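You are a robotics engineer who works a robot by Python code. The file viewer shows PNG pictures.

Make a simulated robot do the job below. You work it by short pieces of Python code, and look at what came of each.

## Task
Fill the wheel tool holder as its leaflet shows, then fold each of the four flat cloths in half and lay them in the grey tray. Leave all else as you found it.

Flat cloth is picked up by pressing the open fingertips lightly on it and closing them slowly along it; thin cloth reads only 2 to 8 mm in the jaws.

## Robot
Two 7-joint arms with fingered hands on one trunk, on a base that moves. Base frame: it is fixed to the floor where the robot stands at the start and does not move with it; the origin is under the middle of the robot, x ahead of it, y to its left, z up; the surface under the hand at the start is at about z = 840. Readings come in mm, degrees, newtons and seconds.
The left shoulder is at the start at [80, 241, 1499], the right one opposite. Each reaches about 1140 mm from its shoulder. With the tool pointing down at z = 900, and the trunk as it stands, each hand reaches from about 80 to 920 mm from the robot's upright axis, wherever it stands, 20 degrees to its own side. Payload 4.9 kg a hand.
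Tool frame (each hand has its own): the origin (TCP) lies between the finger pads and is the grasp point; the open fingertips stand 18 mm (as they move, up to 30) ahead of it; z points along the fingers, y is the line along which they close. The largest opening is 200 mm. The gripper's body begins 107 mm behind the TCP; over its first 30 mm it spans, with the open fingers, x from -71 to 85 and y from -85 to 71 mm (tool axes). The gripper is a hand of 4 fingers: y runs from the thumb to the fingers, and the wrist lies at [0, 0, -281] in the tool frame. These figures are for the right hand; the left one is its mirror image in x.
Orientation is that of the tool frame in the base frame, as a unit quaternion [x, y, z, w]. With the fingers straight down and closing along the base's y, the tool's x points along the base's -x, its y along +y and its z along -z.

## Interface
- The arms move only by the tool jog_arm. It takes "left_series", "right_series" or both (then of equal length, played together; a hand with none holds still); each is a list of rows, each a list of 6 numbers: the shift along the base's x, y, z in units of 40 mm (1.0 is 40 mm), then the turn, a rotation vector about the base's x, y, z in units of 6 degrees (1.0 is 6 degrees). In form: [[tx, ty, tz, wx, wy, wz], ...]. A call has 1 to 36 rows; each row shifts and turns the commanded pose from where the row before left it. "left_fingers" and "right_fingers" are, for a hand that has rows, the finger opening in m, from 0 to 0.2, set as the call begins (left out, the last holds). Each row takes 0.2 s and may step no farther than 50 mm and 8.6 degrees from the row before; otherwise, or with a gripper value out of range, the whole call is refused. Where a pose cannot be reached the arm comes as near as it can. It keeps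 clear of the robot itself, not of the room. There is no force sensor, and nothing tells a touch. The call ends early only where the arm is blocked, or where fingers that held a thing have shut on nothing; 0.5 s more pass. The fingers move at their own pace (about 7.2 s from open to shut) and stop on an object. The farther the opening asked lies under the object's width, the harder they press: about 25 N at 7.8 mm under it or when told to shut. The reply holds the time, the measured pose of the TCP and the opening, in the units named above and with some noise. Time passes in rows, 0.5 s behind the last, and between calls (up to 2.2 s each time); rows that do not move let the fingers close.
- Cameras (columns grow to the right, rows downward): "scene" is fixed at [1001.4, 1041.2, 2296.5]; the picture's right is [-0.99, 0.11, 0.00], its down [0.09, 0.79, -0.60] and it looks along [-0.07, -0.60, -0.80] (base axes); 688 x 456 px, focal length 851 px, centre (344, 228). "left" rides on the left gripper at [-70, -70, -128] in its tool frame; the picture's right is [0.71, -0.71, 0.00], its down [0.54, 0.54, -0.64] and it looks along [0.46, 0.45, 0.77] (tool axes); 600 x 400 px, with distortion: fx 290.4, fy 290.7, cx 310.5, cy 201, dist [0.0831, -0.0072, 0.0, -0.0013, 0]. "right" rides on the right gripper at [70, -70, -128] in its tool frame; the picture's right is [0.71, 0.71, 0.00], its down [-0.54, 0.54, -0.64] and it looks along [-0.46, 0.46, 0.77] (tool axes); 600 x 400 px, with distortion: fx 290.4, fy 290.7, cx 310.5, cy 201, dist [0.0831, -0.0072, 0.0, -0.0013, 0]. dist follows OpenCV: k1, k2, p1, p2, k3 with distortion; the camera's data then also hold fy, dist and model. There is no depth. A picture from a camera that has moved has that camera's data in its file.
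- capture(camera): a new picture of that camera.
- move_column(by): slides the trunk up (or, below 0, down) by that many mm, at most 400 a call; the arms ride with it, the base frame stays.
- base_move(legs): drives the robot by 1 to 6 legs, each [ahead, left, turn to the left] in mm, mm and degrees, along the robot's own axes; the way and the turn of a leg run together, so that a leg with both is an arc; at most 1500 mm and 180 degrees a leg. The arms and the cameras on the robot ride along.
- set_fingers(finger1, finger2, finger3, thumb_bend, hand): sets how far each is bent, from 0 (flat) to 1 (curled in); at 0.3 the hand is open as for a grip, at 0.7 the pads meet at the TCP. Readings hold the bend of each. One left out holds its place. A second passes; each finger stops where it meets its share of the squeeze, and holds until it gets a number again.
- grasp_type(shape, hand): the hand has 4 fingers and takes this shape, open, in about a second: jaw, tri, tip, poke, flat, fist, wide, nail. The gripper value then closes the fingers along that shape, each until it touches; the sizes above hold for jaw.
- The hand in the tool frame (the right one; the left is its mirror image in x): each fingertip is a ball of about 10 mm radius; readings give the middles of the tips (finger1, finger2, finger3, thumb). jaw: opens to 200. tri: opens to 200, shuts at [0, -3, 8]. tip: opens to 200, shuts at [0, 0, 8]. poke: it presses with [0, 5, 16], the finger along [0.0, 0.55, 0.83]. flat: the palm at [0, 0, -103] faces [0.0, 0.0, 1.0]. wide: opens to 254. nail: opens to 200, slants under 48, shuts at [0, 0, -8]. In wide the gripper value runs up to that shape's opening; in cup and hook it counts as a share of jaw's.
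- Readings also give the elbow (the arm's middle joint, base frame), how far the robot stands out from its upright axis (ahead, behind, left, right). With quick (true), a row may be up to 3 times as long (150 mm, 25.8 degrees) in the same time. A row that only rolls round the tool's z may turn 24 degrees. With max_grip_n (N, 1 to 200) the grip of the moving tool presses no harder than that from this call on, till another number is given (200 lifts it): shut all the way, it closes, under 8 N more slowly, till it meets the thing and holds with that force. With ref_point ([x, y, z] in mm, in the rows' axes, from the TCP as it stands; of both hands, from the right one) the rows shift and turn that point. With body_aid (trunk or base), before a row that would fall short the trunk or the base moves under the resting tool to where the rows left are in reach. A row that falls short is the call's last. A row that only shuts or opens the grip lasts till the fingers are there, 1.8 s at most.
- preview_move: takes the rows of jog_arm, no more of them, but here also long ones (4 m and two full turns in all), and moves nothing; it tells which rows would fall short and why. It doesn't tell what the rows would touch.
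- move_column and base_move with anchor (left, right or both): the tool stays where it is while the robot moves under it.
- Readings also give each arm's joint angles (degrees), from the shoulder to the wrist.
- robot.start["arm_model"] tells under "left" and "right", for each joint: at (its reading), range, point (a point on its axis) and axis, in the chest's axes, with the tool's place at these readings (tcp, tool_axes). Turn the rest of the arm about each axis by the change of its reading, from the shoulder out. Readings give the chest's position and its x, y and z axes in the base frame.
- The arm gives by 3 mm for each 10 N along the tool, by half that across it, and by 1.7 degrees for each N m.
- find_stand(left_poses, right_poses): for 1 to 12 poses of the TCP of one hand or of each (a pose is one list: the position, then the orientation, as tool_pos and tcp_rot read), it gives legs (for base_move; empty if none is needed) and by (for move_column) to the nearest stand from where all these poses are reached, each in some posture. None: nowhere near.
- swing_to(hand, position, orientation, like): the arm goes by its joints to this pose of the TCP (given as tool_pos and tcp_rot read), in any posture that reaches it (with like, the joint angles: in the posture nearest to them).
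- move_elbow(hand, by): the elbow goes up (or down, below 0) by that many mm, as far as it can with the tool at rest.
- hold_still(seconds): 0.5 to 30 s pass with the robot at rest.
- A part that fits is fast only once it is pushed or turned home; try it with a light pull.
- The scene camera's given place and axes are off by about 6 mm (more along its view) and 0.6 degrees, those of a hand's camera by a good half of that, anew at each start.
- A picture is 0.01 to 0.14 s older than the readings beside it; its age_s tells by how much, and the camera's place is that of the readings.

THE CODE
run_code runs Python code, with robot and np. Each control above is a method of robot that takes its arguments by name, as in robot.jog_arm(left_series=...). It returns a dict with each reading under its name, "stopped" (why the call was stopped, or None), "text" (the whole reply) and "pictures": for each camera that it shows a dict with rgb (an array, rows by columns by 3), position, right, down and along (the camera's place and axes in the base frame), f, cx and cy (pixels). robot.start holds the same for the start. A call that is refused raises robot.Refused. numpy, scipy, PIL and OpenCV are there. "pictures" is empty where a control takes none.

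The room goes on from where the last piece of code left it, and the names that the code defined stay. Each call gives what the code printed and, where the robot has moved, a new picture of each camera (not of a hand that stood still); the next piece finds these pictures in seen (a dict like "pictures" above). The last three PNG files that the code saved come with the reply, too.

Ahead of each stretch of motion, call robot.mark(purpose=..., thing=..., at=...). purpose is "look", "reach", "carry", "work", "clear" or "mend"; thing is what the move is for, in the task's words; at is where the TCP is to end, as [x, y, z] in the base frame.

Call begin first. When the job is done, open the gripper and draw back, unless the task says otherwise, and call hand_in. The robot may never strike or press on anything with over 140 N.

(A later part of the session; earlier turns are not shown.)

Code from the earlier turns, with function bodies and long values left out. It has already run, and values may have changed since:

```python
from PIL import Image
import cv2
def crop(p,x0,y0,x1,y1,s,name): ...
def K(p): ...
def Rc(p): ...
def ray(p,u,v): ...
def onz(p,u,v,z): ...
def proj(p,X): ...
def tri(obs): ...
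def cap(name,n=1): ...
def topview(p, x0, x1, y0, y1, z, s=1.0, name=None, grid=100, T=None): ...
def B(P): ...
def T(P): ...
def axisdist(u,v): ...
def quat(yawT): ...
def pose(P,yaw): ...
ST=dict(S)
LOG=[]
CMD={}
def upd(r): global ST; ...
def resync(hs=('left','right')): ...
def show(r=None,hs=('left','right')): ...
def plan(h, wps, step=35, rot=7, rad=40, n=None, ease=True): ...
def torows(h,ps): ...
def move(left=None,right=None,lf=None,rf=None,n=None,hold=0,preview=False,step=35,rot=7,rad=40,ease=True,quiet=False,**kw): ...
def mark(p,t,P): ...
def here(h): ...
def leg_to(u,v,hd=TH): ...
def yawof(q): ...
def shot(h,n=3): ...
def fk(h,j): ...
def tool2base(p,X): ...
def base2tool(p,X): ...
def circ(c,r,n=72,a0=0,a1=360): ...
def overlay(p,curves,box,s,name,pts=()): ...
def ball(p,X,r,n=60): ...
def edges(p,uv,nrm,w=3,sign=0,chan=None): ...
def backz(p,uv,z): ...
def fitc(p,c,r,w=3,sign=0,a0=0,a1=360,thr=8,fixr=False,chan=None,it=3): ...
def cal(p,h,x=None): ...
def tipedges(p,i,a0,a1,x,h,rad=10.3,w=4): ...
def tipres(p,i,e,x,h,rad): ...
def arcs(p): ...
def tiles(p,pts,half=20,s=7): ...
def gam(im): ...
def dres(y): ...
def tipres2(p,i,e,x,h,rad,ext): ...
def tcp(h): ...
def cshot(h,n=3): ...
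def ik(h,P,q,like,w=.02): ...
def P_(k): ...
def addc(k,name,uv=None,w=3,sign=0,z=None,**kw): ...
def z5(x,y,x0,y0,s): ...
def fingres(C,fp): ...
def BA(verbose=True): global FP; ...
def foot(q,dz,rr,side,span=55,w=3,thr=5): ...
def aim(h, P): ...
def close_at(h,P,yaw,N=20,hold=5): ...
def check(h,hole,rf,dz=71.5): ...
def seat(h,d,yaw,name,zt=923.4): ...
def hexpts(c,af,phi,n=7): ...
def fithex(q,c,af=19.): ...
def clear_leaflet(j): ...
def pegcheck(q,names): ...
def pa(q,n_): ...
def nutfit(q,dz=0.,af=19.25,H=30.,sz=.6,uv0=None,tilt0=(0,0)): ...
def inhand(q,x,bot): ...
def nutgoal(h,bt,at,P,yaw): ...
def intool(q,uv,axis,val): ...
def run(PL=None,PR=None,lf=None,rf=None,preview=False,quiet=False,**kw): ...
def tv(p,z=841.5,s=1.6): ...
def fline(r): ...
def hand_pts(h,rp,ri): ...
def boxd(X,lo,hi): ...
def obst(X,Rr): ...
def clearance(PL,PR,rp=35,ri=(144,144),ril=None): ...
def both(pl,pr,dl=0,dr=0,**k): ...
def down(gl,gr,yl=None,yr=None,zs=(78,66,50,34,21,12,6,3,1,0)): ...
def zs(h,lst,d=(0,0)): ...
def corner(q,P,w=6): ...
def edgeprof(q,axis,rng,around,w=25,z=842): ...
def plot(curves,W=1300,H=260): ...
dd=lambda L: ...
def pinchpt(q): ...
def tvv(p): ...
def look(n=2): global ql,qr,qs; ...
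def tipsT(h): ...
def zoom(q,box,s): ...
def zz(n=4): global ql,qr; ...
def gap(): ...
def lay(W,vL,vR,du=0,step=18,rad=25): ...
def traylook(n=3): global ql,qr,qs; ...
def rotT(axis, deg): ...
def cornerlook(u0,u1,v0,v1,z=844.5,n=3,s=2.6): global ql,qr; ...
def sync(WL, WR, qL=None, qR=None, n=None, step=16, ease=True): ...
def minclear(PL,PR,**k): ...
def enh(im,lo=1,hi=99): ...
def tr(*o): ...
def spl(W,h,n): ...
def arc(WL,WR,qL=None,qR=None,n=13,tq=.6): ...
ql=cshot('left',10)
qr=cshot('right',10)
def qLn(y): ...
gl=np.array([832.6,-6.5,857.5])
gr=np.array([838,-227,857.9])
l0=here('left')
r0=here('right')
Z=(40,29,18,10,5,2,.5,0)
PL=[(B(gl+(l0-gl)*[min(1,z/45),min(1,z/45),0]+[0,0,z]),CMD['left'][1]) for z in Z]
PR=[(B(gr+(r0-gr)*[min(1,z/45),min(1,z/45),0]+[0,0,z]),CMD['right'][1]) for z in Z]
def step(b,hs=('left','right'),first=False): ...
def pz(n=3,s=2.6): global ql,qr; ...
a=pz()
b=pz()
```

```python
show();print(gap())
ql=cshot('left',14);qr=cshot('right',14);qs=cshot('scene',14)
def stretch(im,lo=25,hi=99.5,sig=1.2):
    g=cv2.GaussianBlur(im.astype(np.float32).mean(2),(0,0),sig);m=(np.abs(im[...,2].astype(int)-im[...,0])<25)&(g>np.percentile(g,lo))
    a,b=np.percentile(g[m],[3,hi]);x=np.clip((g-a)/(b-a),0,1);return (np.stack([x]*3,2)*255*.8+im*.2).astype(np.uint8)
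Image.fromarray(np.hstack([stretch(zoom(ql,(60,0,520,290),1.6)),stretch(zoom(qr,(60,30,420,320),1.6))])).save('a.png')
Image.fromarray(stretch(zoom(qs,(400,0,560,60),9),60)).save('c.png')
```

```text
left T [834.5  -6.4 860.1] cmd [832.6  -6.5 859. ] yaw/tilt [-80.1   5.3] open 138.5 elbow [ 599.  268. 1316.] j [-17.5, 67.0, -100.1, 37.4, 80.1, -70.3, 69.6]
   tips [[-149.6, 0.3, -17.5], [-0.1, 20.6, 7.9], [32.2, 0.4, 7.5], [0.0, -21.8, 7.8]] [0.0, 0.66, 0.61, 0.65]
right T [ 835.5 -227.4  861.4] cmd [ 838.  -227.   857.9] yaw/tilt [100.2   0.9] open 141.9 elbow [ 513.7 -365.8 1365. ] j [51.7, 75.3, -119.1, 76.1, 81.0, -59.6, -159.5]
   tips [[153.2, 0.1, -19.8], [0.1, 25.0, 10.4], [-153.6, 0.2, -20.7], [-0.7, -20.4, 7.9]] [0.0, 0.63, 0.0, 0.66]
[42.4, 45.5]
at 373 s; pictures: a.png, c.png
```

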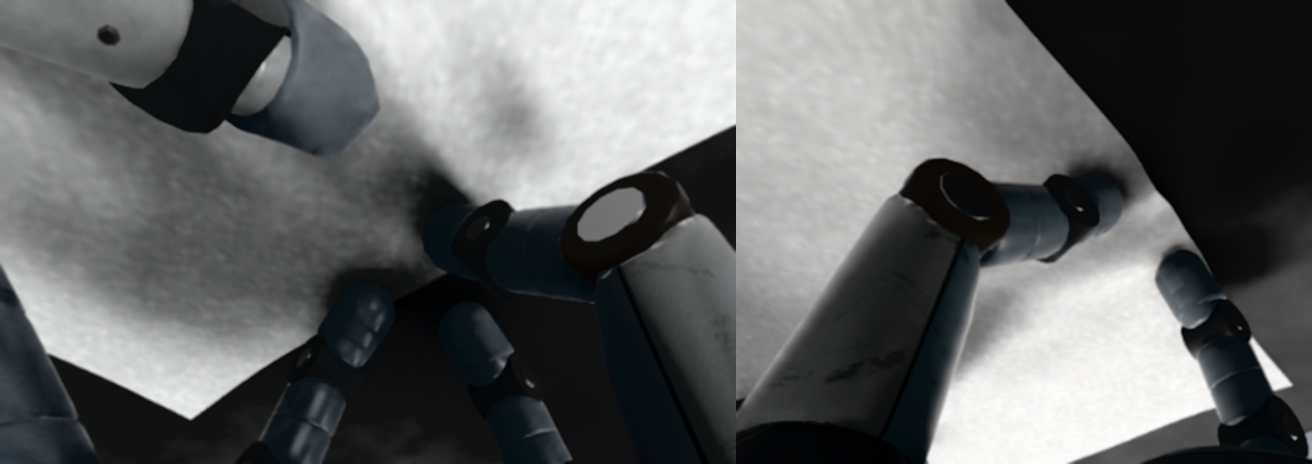

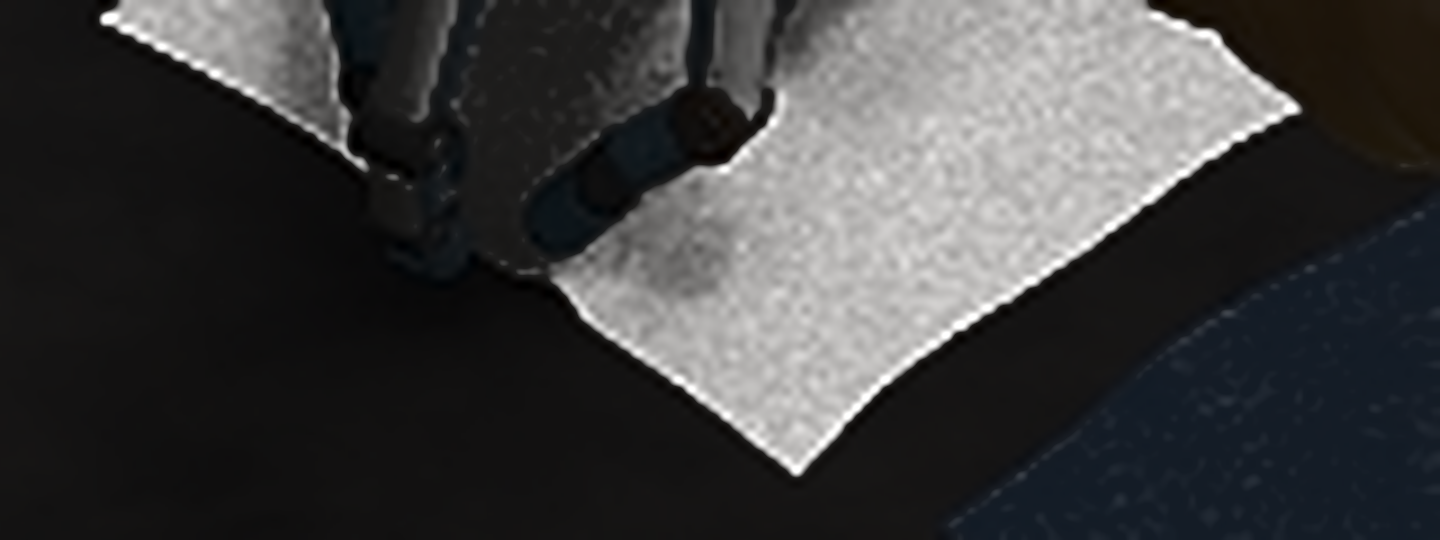

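```python
import inspect
show()
```

```text
left T [834.5  -6.4 860.1] cmd [832.6  -6.5 859. ] yaw/tilt [-80.1   5.3] open 138.5 elbow [ 599.  268. 1316.] j [-17.5, 67.0, -100.1, 37.4, 80.1, -70.3, 69.6]
   tips [[-149.6, 0.3, -17.5], [-0.1, 20.6, 7.9], [32.2, 0.4, 7.5], [0.0, -21.8, 7.8]] [0.0, 0.66, 0.61, 0.65]
right T [ 835.5 -227.4  861.4] cmd [ 838.  -227.   857.9] yaw/tilt [100.2   0.9] open 141.9 elbow [ 513.7 -365.8 1365. ] j [51.7, 75.3, -119.1, 76.1, 81.0, -59.6, -159.5]
   tips [[153.2, 0.1, -19.8], [0.1, 25.0, 10.4], [-153.6, 0.2, -20.7], [-0.7, -20.4, 7.9]] [0.0, 0.63, 0.0, 0.66]
at 373 s; pictures: none, as the robot has not moved
```

```python
qs=cshot('scene',3)
Image.fromarray(qs['rgb']).resize((1376,912),Image.LANCZOS).save('s.png')
ql=cshot('left',3);qr=cshot('right',3)
Image.fromarray(np.hstack([gam(ql['rgb']),gam(qr['rgb'])])).resize((1800,600),Image.LANCZOS).save('h.png')
Image.fromarray(np.hstack([stretch(zoom(ql,(200,70,420,270),3.2)),stretch(zoom(qr,(190,70,410,270),3.2))])).save('z.png')
print(tipsT('left'),tipsT('right'))
```

```text
[[ 860.6 -154.7  863.8]
 [ 854.8   -2.2  852.5]
 [ 829.3   25.9  855.6]
 [ 813.    -9.4  852. ]] [[ 862.7 -378.1  881.8]
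 [ 810.8 -232.   851.4]
 [ 808.5  -76.1  881.5]
 [ 855.4 -223.2  853.2]]
at 373 s; pictures: s.png, h.png, z.png
```

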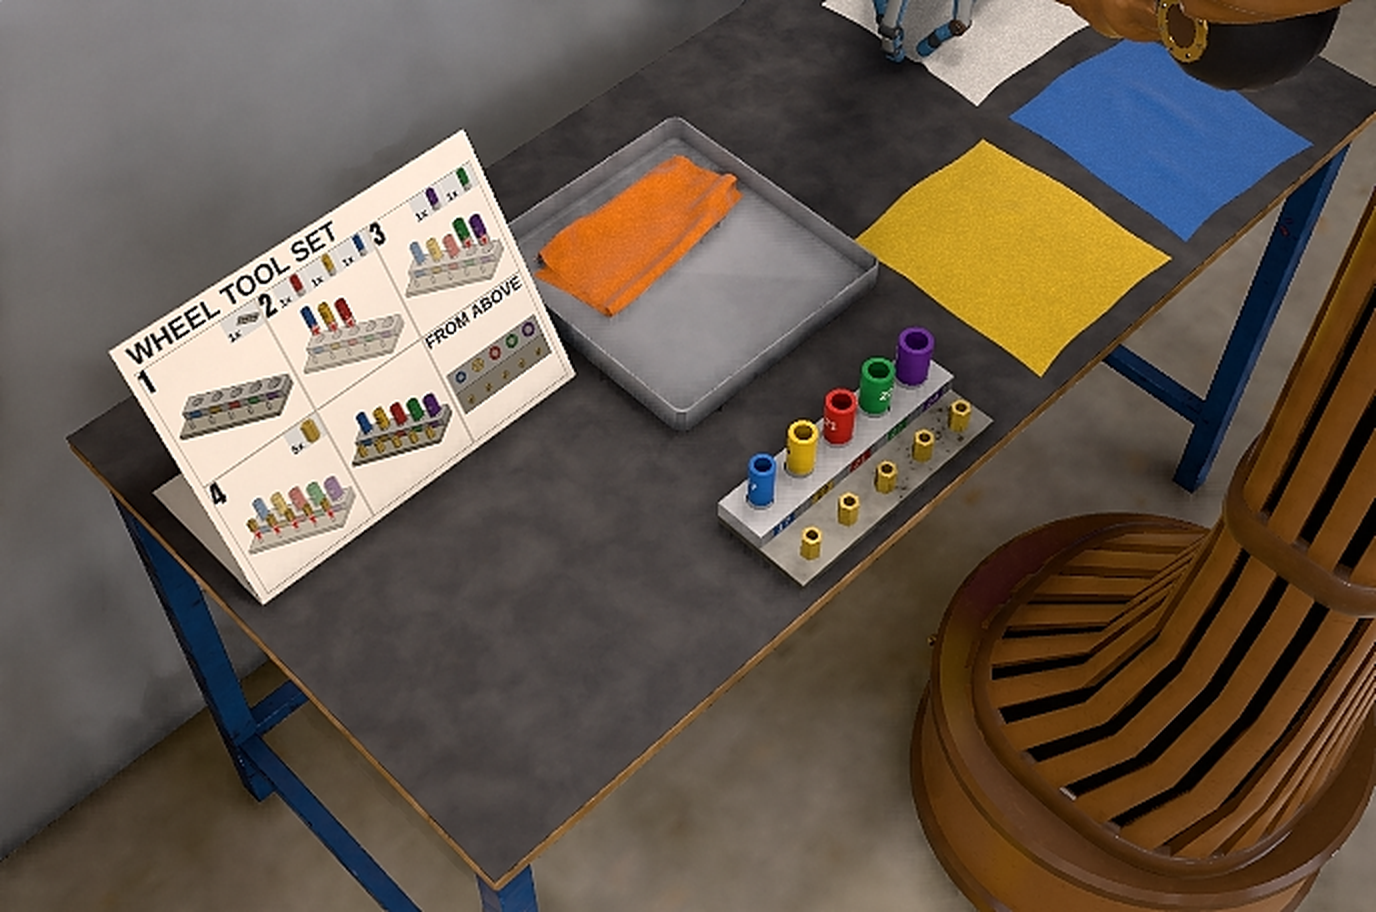

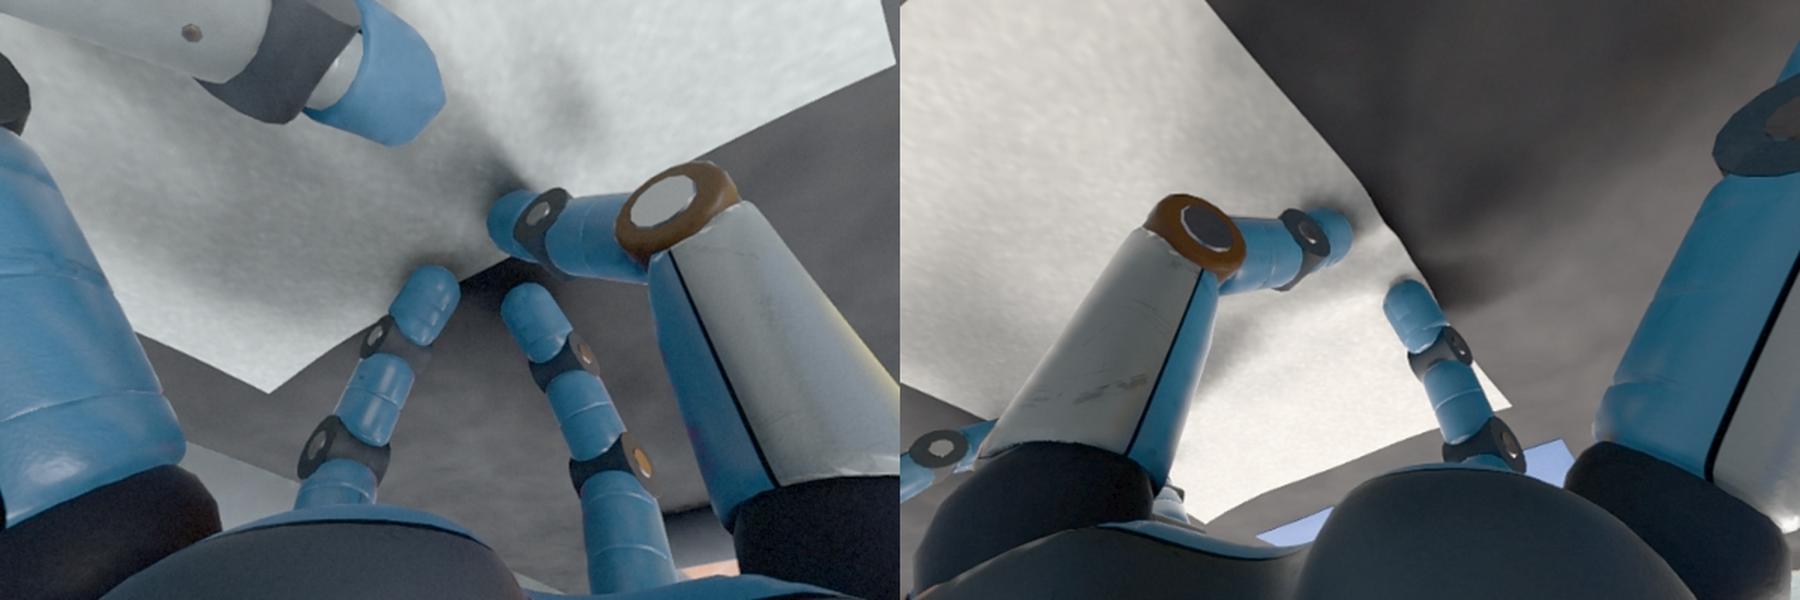

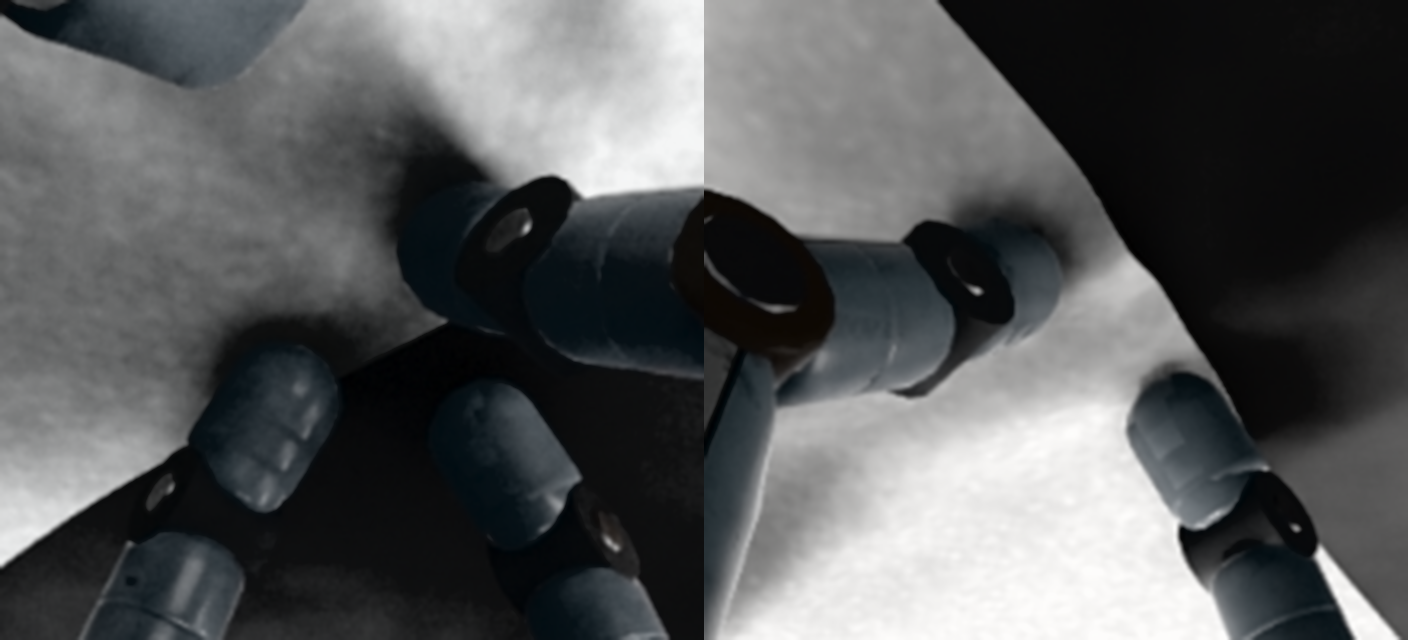

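```python
mark('mend','white cloth',[835,-7,859])
run(zs('left',[3,6]),zs('right',[4,8]),quiet=True)
step(.56)
show()
cornerlook(660,1000,-290,60,z=842,n=3,s=2.2)
qs=cshot('scene',3)
Image.fromarray(topview(qs,660,1000,-290,60,842,2.2,None,T=B,grid=50)).save('s.png')
Image.fromarray(np.hstack([stretch(zoom(ql,(170,40,470,300),2.6)),stretch(zoom(qr,(150,40,450,300),2.6))])).save('z.png')
```

```text
0.56 [88.4, 81.5] [np.float64(-0.2), np.float64(0.0)] [[877.5, 1.4, 856.8], [790.4, -13.9, 855.8]] [[802.0, -233.9, 859.6], [882.1, -219.0, 857.5]]
left T [834.9  -6.8 864.8] cmd [832.6  -6.5 865. ] yaw/tilt [-80.1   5.3] open 143.5 elbow [ 602.7  272.8 1319. ] j [-16.7, 67.4, -100.2, 39.0, 79.8, -70.8, 70.4]
   tips [[-149.6, 0.3, -17.5], [0.0, 43.3, 8.7], [32.2, 0.4, 7.5], [-0.1, -45.1, 8.4]] [0.0, 0.56, 0.61, 0.56]
right T [ 837.7 -227.1  865.9] cmd [ 838.  -227.   865.9] yaw/tilt [100.2   0.3] open 147.0 elbow [ 510.6 -369.7 1368. ] j [52.4, 75.8, -118.9, 77.4, 80.4, -59.2, -158.9]
   tips [[153.2, 0.1, -19.8], [0.4, 36.3, 6.4], [-153.6, 0.2, -20.7], [-0.1, -45.2, 8.2]] [0.0, 0.6, 0.0, 0.56]
at 376 s; pictures: scene, right, left, t.png, s.png, z.png
```

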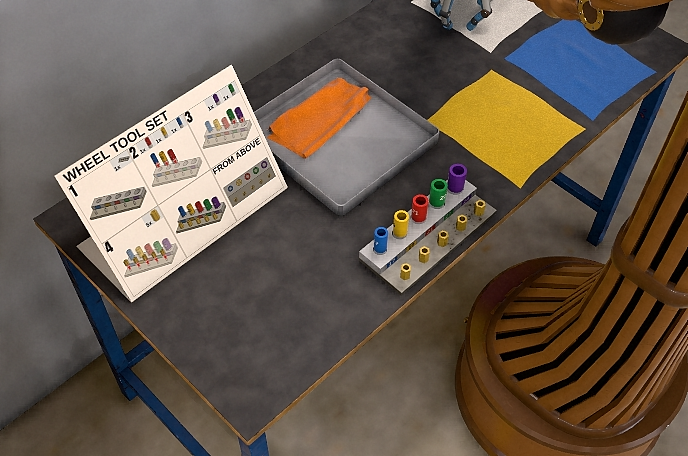

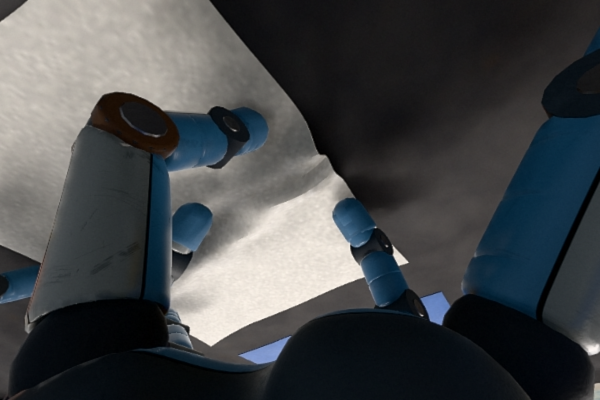

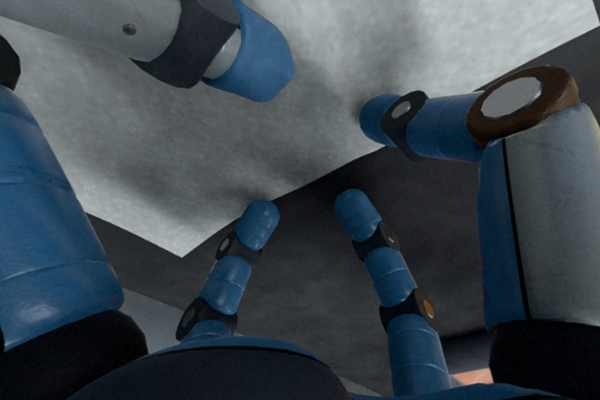

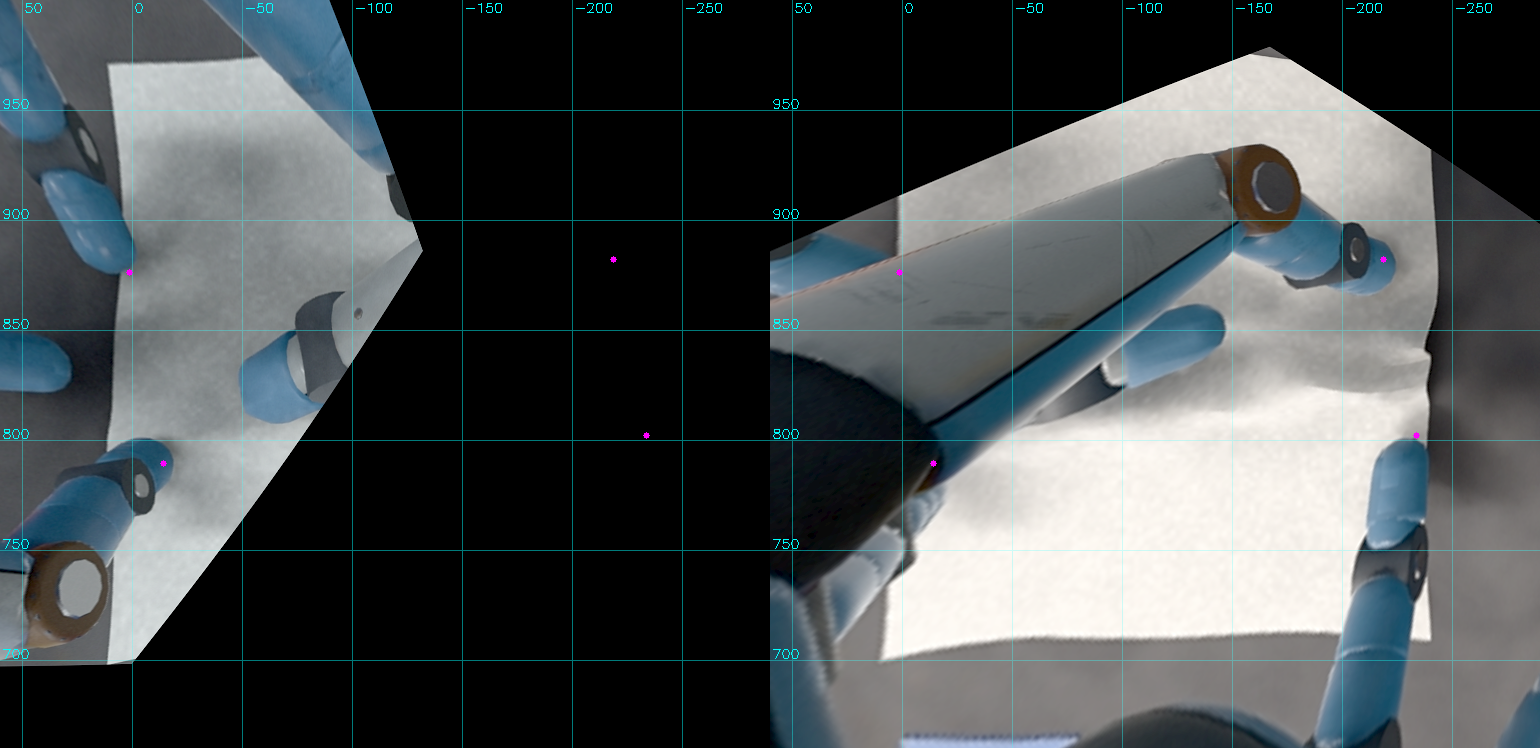

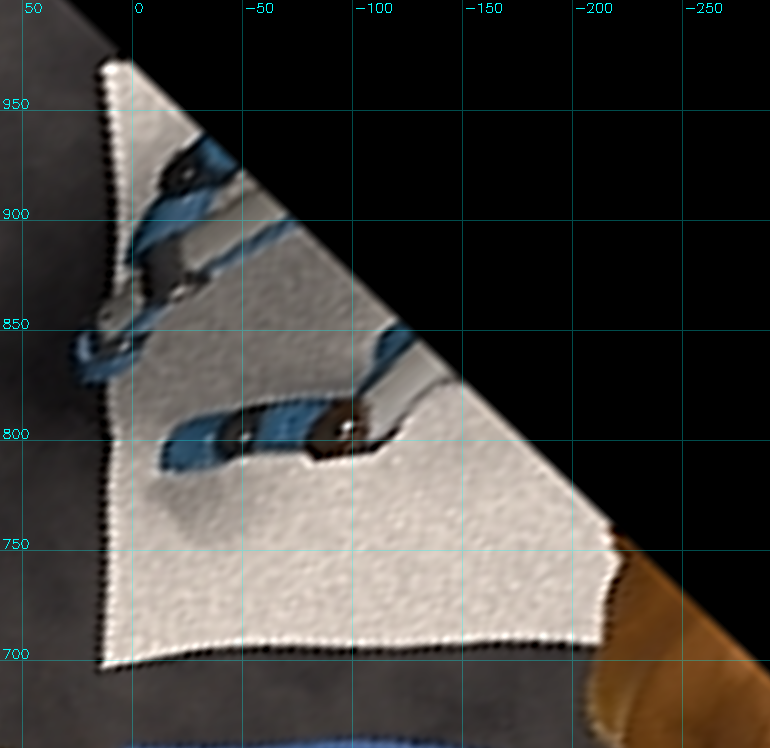

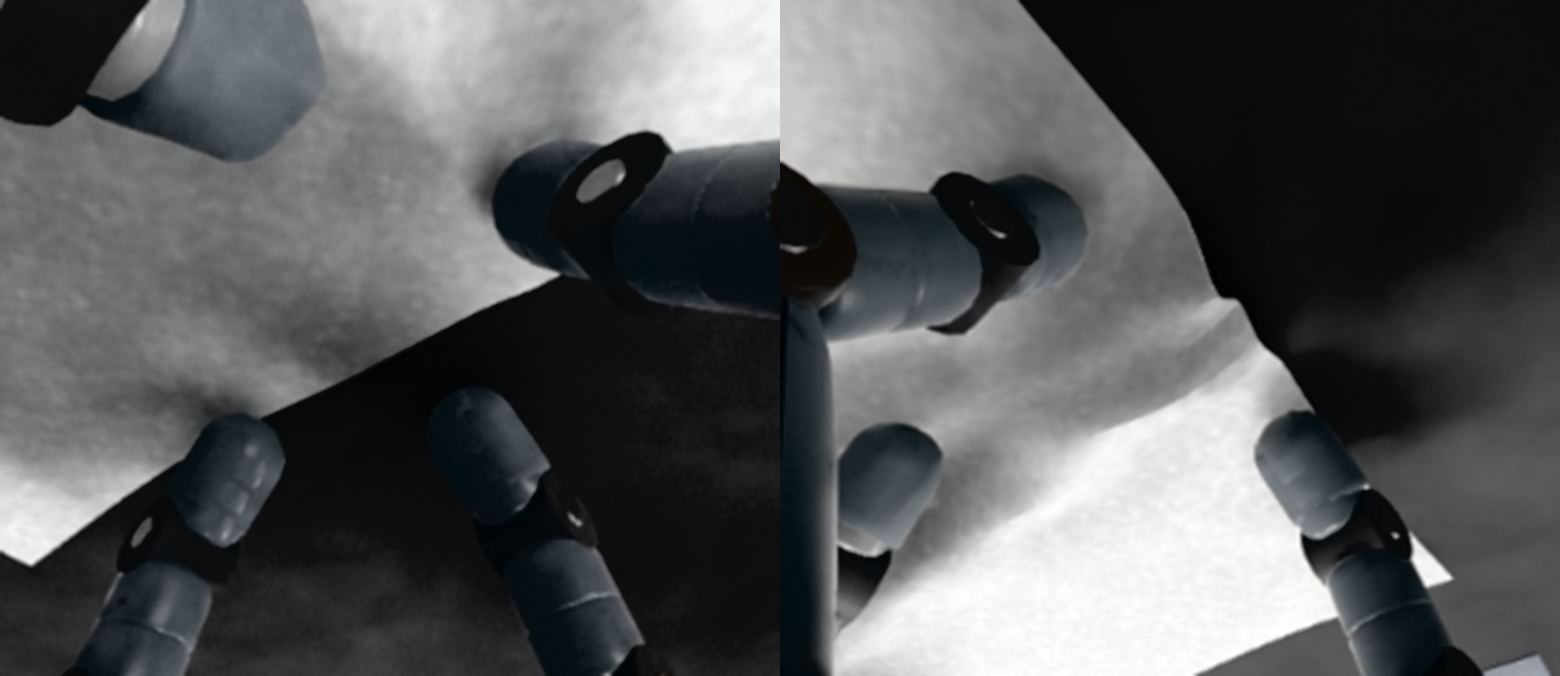

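```python
print(len(LOG))
ims=[]
for c,p in LOG[-14:]:
    print(c,np.round(T(p['tp']),0))
idx=[i for i in range(len(LOG)-14,len(LOG)) if LOG[i][0]=='right']
for i in idx[-5:]:
    q=cal(LOG[i][1],'right')
    ims.append(gam(topview(q,670,1010,-280,40,842,1.2,None,T=B,grid=50)))
Image.fromarray(np.hstack(ims)).save('t.png')
```

```text
2
right [618. 385. 973.]
left [849. 262. 865.]
Traceback (most recent call last):
  File "code173", line 6, in <module>
    idx=[i for i in range(len(LOG)-14,len(LOG)) if LOG[i][0]=='right']
                                                   ~~~^^^
IndexError: list index out of range
at 376 s; pictures: none, as the robot has not moved
```

```python
for k,v in list(globals().items()):
    if isinstance(v,dict) and 'rgb' in v and 'position' in v:
        print(k,np.round(T(np.array(v['position'])),0),v['rgb'].shape)
```

```text
sc [-204. 1430. 2296.] (456, 688, 3)
rc [ 631.  287. 1101.] (400, 600, 3)
lc [ 257.  808. 1120.] (400, 600, 3)
sc0 [-204. 1430. 2296.] (456, 688, 3)
rc0 [ 631.  287. 1101.] (400, 600, 3)
lc0 [ 257.  808. 1120.] (400, 600, 3)
L1 [1049.  740. 1328.] (400, 600, 3)
R1 [ 627.  282. 1101.] (400, 600, 3)
sc1 [-204. 1430. 2296.] (456, 688, 3)
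p [801. 178. 989.] (400, 600, 3)
L2 [1104.  771. 1138.] (400, 600, 3)
q [ 411.  545. 1116.] (400, 600, 3)
lcS [ 257.  808. 1120.] (400, 600, 3)
rcS [ 631.  287. 1101.] (400, 600, 3)
q1 [1044.  742. 1324.] (400, 600, 3)
q2 [1099.  773. 1134.] (400, 600, 3)
L3 [1095.  777. 1034.] (400, 600, 3)
L4 [1094.  778. 1035.] (400, 600, 3)
L5 [1093.  759. 1134.] (400, 600, 3)
R2 [ 525.  250. 1114.] (400, 600, 3)
L6 [ 760.  463. 1125.] (400, 600, 3)
L7 [ 410.  545. 1115.] (400, 600, 3)
R3 [ 525.  250. 1114.] (400, 600, 3)
qr [ 921. -286. 1001.] (400, 600, 3)
L8 [ 361.  549. 1076.] (400, 600, 3)
R4 [ 523.  247. 1119.] (400, 600, 3)
L9 [ 361.  548. 1049.] (400, 600, 3)
L10 [ 360.  548. 1050.] (400, 600, 3)
R5 [ 511.  248. 1045.] (400, 600, 3)
L11 [ 578.  805. 1109.] (400, 600, 3)
R6 [ 353.  608. 1087.] (400, 600, 3)
R7 [ 353.  607. 1058.] (400, 600, 3)
R8 [ 352.  607. 1058.] (400, 600, 3)
R9 [ 422.  422. 1044.] (400, 600, 3)
R10 [ 353.  665. 1086.] (400, 600, 3)
R11 [ 352.  667. 1058.] (400, 600, 3)
sc2 [-200. 1424. 2287.] (456, 688, 3)
R12 [ 352.  667. 1059.] (400, 600, 3)
L12 [ 577.  805. 1035.] (400, 600, 3)
R13 [ 698.  130. 1195.] (400, 600, 3)
L13 [ 363.  431. 1077.] (400, 600, 3)
L14 [ 361.  432. 1049.] (400, 600, 3)
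L15 [ 361.  432. 1048.] (400, 600, 3)
L16 [ 525.  715. 1036.] (400, 600, 3)
L17 [ 361.  490. 1077.] (400, 600, 3)
L18 [ 362.  489. 1049.] (400, 600, 3)
L19 [ 362.  489. 1049.] (400, 600, 3)
R14 [ 697.  129. 1196.] (400, 600, 3)
L20 [ 472.  455. 1124.] (400, 600, 3)
R15 [ 897.   98. 1051.] (400, 600, 3)
L21 [ 967.  609. 1085.] (400, 600, 3)
R16 [ 897.   94. 1004.] (400, 600, 3)
L22 [935. 609. 995.] (400, 600, 3)
R17 [ 895.   94. 1004.] (400, 600, 3)
L23 [937. 611. 995.] (400, 600, 3)
R18 [ 463.  298. 1127.] (400, 600, 3)
L24 [ 468.  630. 1115.] (400, 600, 3)
R19 [ 463.  296. 1126.] (400, 600, 3)
L25 [ 468.  630. 1115.] (400, 600, 3)
R20 [ 291.  393. 1043.] (400, 600, 3)
L26 [ 298.  699. 1034.] (400, 600, 3)
R21 [ 292.  392. 1016.] (400, 600, 3)
L27 [ 297.  701. 1008.] (400, 600, 3)
R22 [ 291.  392. 1017.] (400, 600, 3)
L28 [ 297.  701. 1007.] (400, 600, 3)
R23 [ 466.  455. 1059.] (400, 600, 3)
R24 [ 467.  456. 1007.] (400, 600, 3)
sc3 [-201. 1426. 2289.] (456, 688, 3)
R25 [ 466.  455. 1008.] (400, 600, 3)
R26 [ 288.  432. 1038.] (400, 600, 3)
L29 [ 533.  608. 1040.] (400, 600, 3)
R27 [ 284.  418. 1010.] (400, 600, 3)
L30 [533. 609. 994.] (400, 600, 3)
R28 [ 284.  418. 1010.] (400, 600, 3)
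L31 [534. 610. 995.] (400, 600, 3)
R29 [ 460.  374. 1135.] (400, 600, 3)
L32 [ 302.  648. 1032.] (400, 600, 3)
L33 [ 300.  647. 1007.] (400, 600, 3)
L34 [ 301.  647. 1007.] (400, 600, 3)
R30 [ 431.  639. 1049.] (400, 600, 3)
R31 [ 431.  637. 1006.] (400, 600, 3)
R32 [ 431.  638. 1006.] (400, 600, 3)
R33 [ 296.  501. 1042.] (400, 600, 3)
R34 [ 297.  502. 1019.] (400, 600, 3)
R35 [ 297.  502. 1019.] (400, 600, 3)
sc4 [-201. 1426. 2289.] (456, 688, 3)
L35 [ 786.  200. 1066.] (400, 600, 3)
R36 [ 913.   15. 1076.] (400, 600, 3)
L36 [786. 203. 987.] (400, 600, 3)
R37 [911.  15. 995.] (400, 600, 3)
R38 [ 911.   15. 1006.] (400, 600, 3)
L37 [786. 203. 997.] (400, 600, 3)
qs [-201. 1426. 2289.] (456, 688, 3)
L38 [787. 199. 985.] (400, 600, 3)
R39 [912.  19. 994.] (400, 600, 3)
L39 [787. 200. 985.] (400, 600, 3)
R40 [911.  19. 993.] (400, 600, 3)
L40 [787. 200. 984.] (400, 600, 3)
R41 [911.  19. 994.] (400, 600, 3)
L41 [787. 200. 985.] (400, 600, 3)
R42 [911.  19. 994.] (400, 600, 3)
L42 [788. 200. 986.] (400, 600, 3)
R43 [911.  19. 994.] (400, 600, 3)
L43 [789. 200. 988.] (400, 600, 3)
R44 [911.  19. 994.] (400, 600, 3)
L44 [787. 200. 989.] (400, 600, 3)
R45 [911.  19. 994.] (400, 600, 3)
L45 [ 788.  201. 1022.] (400, 600, 3)
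R46 [ 911.   19. 1033.] (400, 600, 3)
sc5 [-201. 1426. 2289.] (456, 688, 3)
L46 [781. 193. 994.] (400, 600, 3)
R47 [ 906.   34. 1003.] (400, 600, 3)
L47 [781. 193. 984.] (400, 600, 3)
R48 [906.  35. 994.] (400, 600, 3)
L48 [780. 193. 984.] (400, 600, 3)
R49 [906.  34. 996.] (400, 600, 3)
L49 [ 861.  181. 1012.] (400, 600, 3)
R50 [ 981.   39. 1023.] (400, 600, 3)
ql [782. -96. 983.] (400, 600, 3)
at 376 s; pictures: none, as the robot has not moved
```

```python
gl=np.array([837.,-9.5,858.5]);gr=np.array([843.,-224.5,859.0])
mark('reach','white cloth',gl)
PL=[(B(gl+[0,0,z]),CMD['left'][1]) for z in (6,3,1,0)];PR=[(B(gr+[0,0,z]),CMD['right'][1]) for z in (6,3,1,0)]
print(minclear(PL,PR,ril=(33,150)))
run(PL,PR)
print(tipsT('left'),tipsT('right'),gap())
```

```text
{'hands': (7, 3)}
7
t 377.8 stopped None
left T [839.3  -9.9 860.2] cmd [837.   -9.5 858.5] yaw/tilt [-80.1   5.3] open 143.3 elbow [ 594.   256.7 1316. ] j [-19.1, 66.8, -98.9, 34.0, 80.6, -70.4, 67.5]
   tips [[-149.6, 0.3, -17.5], [0.0, 43.3, 8.7], [32.2, 0.4, 7.5], [0.0, -43.7, 8.2]] [0.0, 0.56, 0.61, 0.56]
right T [ 842.6 -223.8  859.7] cmd [ 843.  -224.5  859. ] yaw/tilt [100.2   0.3] open 147.0 elbow [ 514.7 -362.8 1362. ] j [51.4, 74.9, -118.6, 75.6, 80.5, -59.2, -159.5]
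   tips [[153.2, 0.1, -19.8], [-1.1, 43.3, 8.4], [-153.6, 0.2, -20.7], [0.4, -44.2, 7.9]] [0.0, 0.56, 0.0, 0.56]
[[ 865.5 -158.2  863.9]
 [ 881.9   -1.7  852. ]
 [ 834.1   22.4  855.7]
 [ 796.2  -16.7  851.6]] [[ 869.6 -374.6  879.9]
 [ 799.8 -230.4  851.4]
 [ 815.4  -72.6  880. ]
 [ 886.2 -216.4  851.6]] [87.0, 87.5]
at 378 s; pictures: scene, right, left
```

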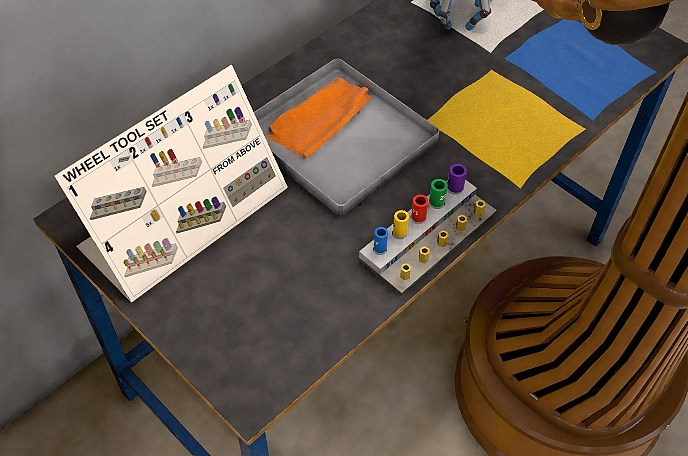

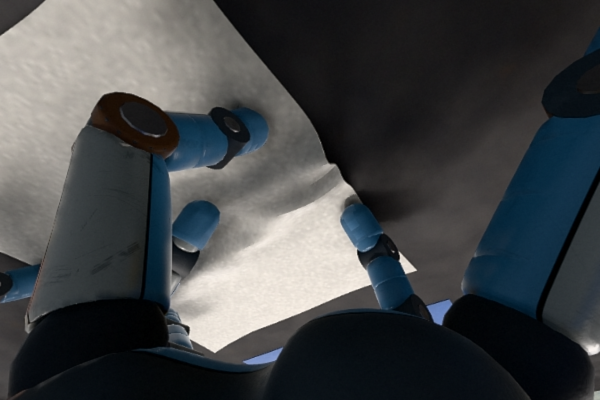

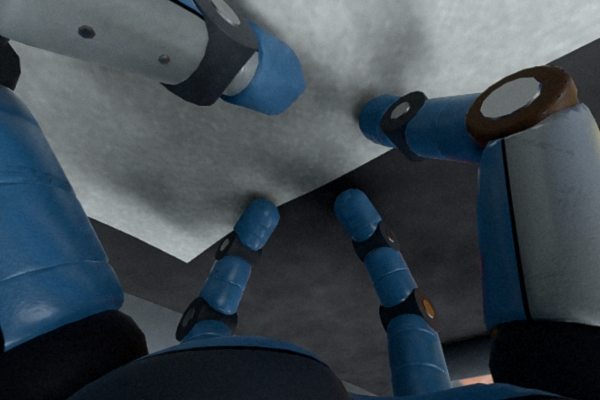

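```python
mark('work','white cloth',here('left'))
run(None,zs('right',[-.8]),quiet=True)
step(.59);step(.618)
cornerlook(660,1000,-290,60,z=842,n=3,s=2.2)
Image.fromarray(np.hstack([stretch(zoom(ql,(170,40,470,300),2.6)),stretch(zoom(qr,(150,40,450,300),2.6))])).save('z.png')
```

```text
0.59 [73.7, 75.7] [np.float64(1.3), np.float64(1.6)] [[874.8, -2.4, 852.4], [802.2, -14.8, 851.0]] [[807.6, -229.9, 851.8], [882.3, -217.7, 851.6]]
0.618 [65.2, 67.2] [np.float64(1.8), np.float64(1.9)] [[870.2, -3.5, 852.4], [806.0, -15.0, 852.4]] [[811.3, -229.7, 852.3], [877.5, -218.1, 851.1]]
at 384 s; pictures: scene, t.png, z.png
```

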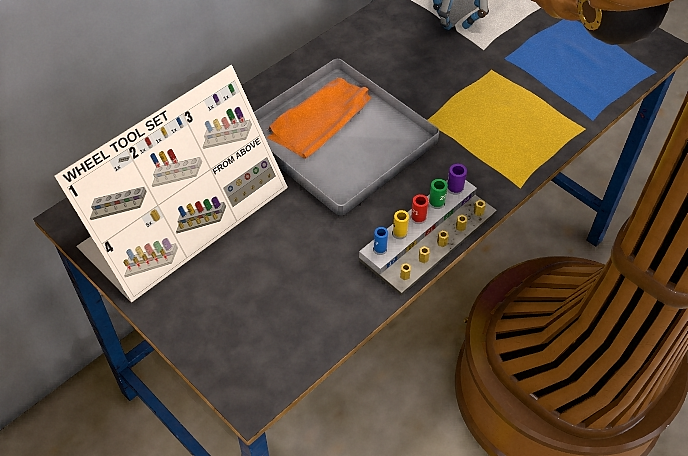

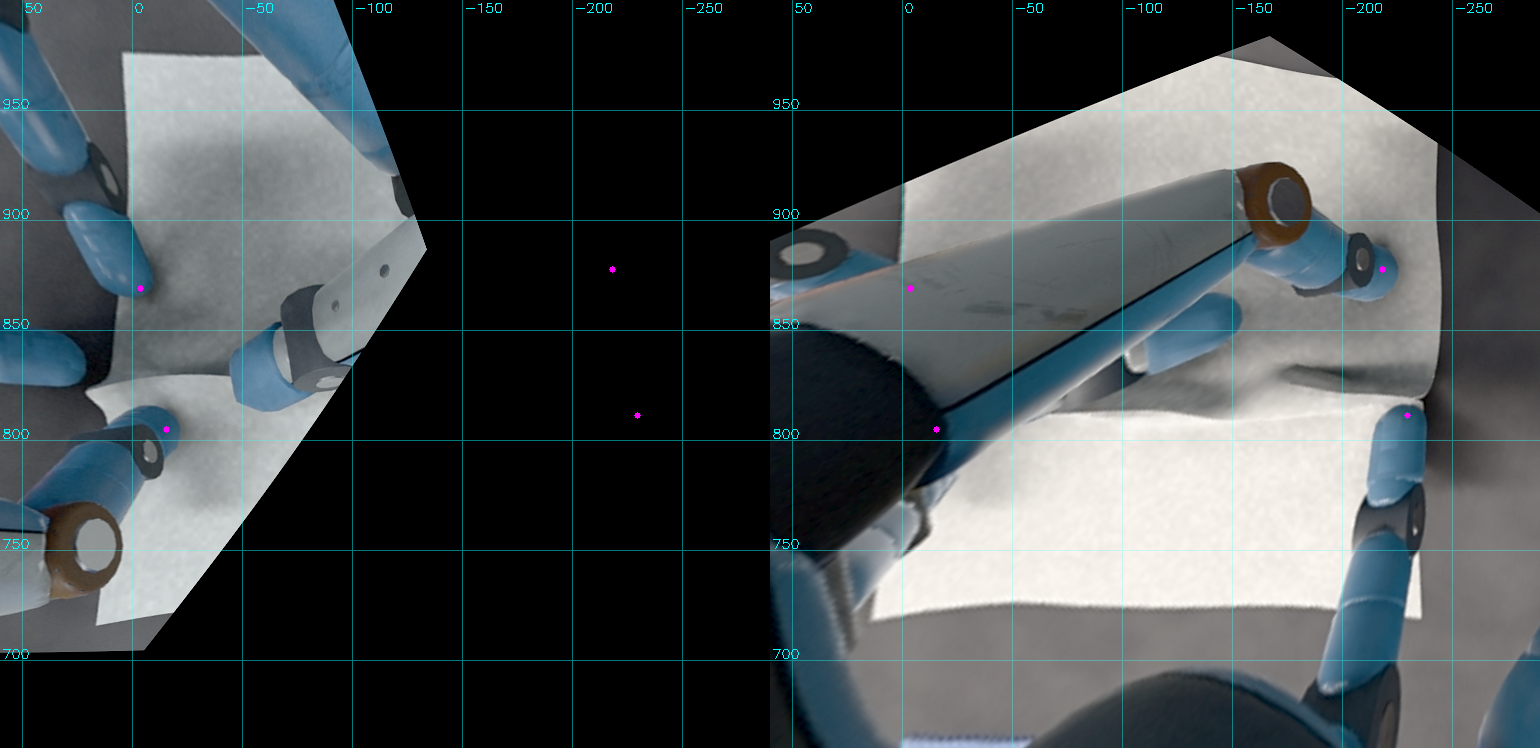

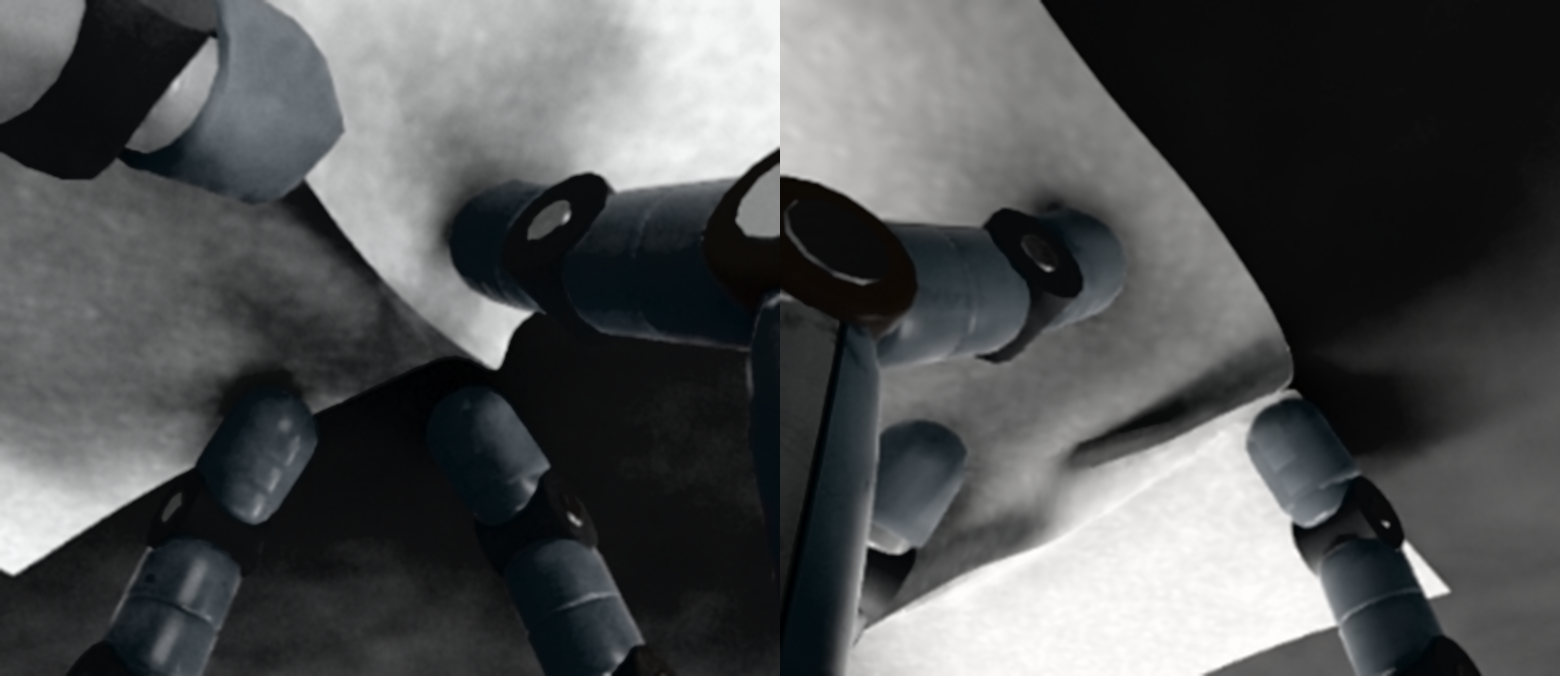

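```python
mark('mend','white cloth',here('left'))
run(zs('left',[4.5]),None,quiet=True)
upd(robot.set_fingers(finger2=.548,hand='left'))
print(tipsT('left'))
cornerlook(660,1000,-290,60,z=842,n=3,s=2.2)
```

```text
[[ 865.1 -158.2  866.6]
 [ 887.1   -1.1  855.6]
 [ 833.8   22.4  858.4]
 [ 808.   -13.9  854.3]]
at 386 s; pictures: scene, t.png
```

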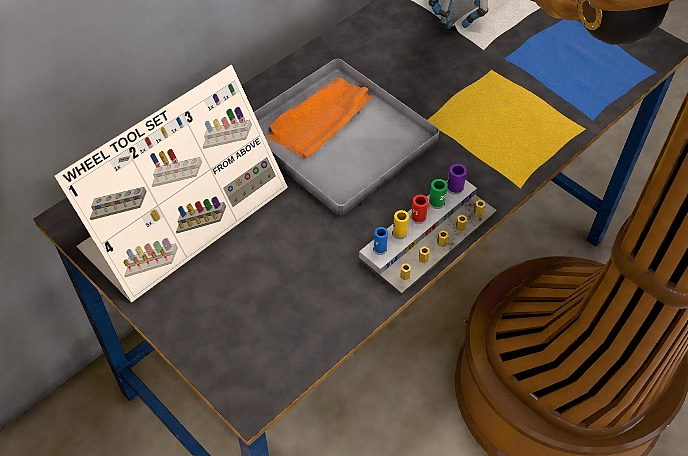

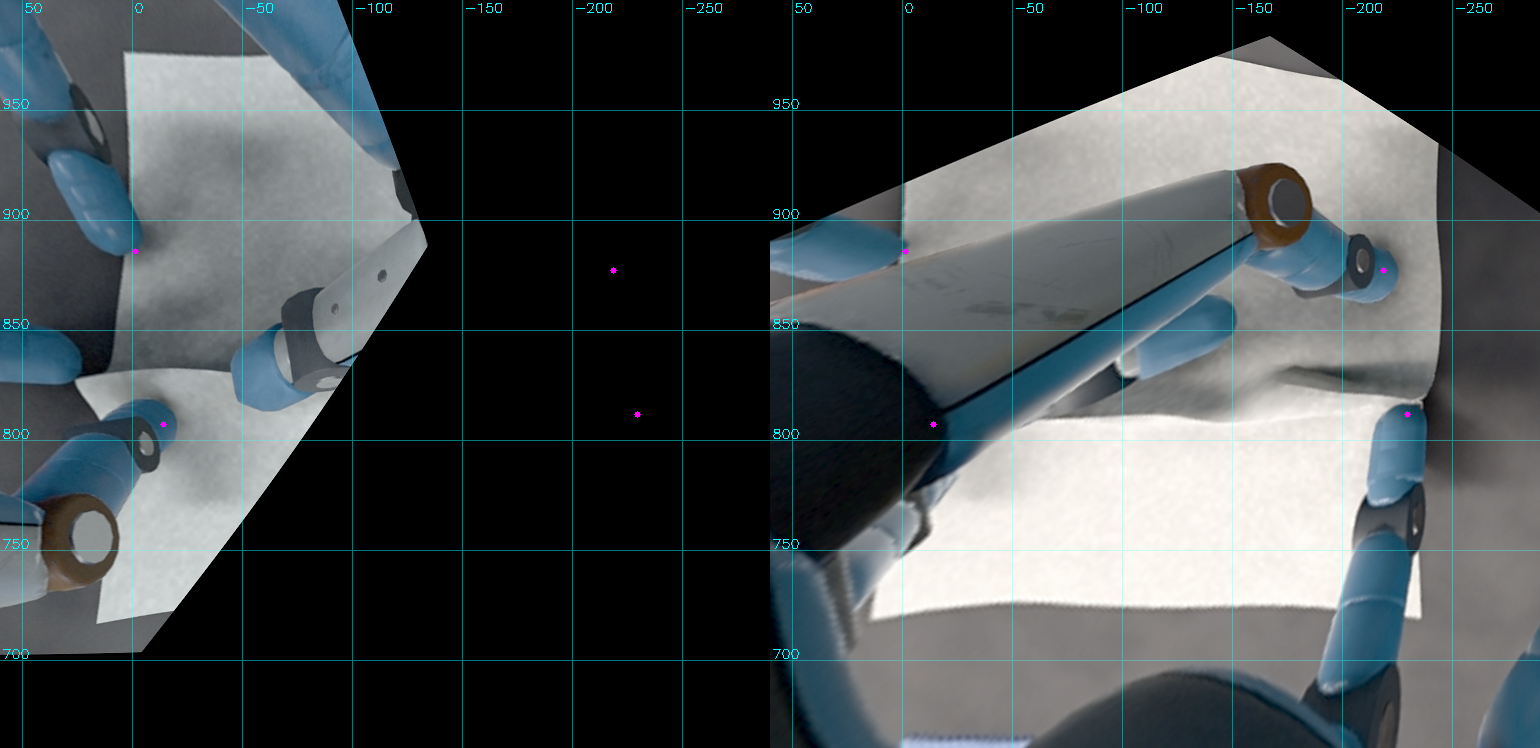

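```python
gl=np.array([837.,-13,858.4])
PL=[(B(gl+[0,0,z]),CMD['left'][1]) for z in (4,1.5,0)];PR=[CMD['right']]*3
print(minclear(PL,PR,ril=(33,150)))
```

```text
{'hands': (6, 1)}
6
at 386 s; pictures: none, as the robot has not moved
```

```python
mark('work','white cloth',gl)
run(PL,None,quiet=True)
for b in (.583,.615):
    upd(robot.set_fingers(finger2=b,hand='left'));print(tipsT('left')[[1,3]].tolist(),T(ST['left_tool_pos'])[2]-here('left')[2])
step(.645)
cornerlook(660,1000,-290,60,z=842,n=3,s=2.2)
Image.fromarray(np.hstack([stretch(zoom(ql,(170,40,470,300),2.6)),stretch(zoom(qr,(150,40,450,300),2.6))])).save('z.png')
```

```text
[[878.1, -5.4, 853.0], [808.2, -16.9, 852.1]] 2.2000000000000455
[[870.6, -7.1, 853.5], [808.0, -18.0, 852.2]] 2.3999999999999773
0.645 [49.6, 49.8] [np.float64(2.1), np.float64(1.7)] [[865.0, -7.9, 852.1], [816.2, -16.5, 851.7]] [[820.3, -228.1, 851.8], [869.3, -219.5, 850.9]]
code3:14: RuntimeWarning: overflow encountered in cast
  uv=proj(p,P).astype(np.float32)
at 392 s; pictures: scene, left, t.png, z.png
```

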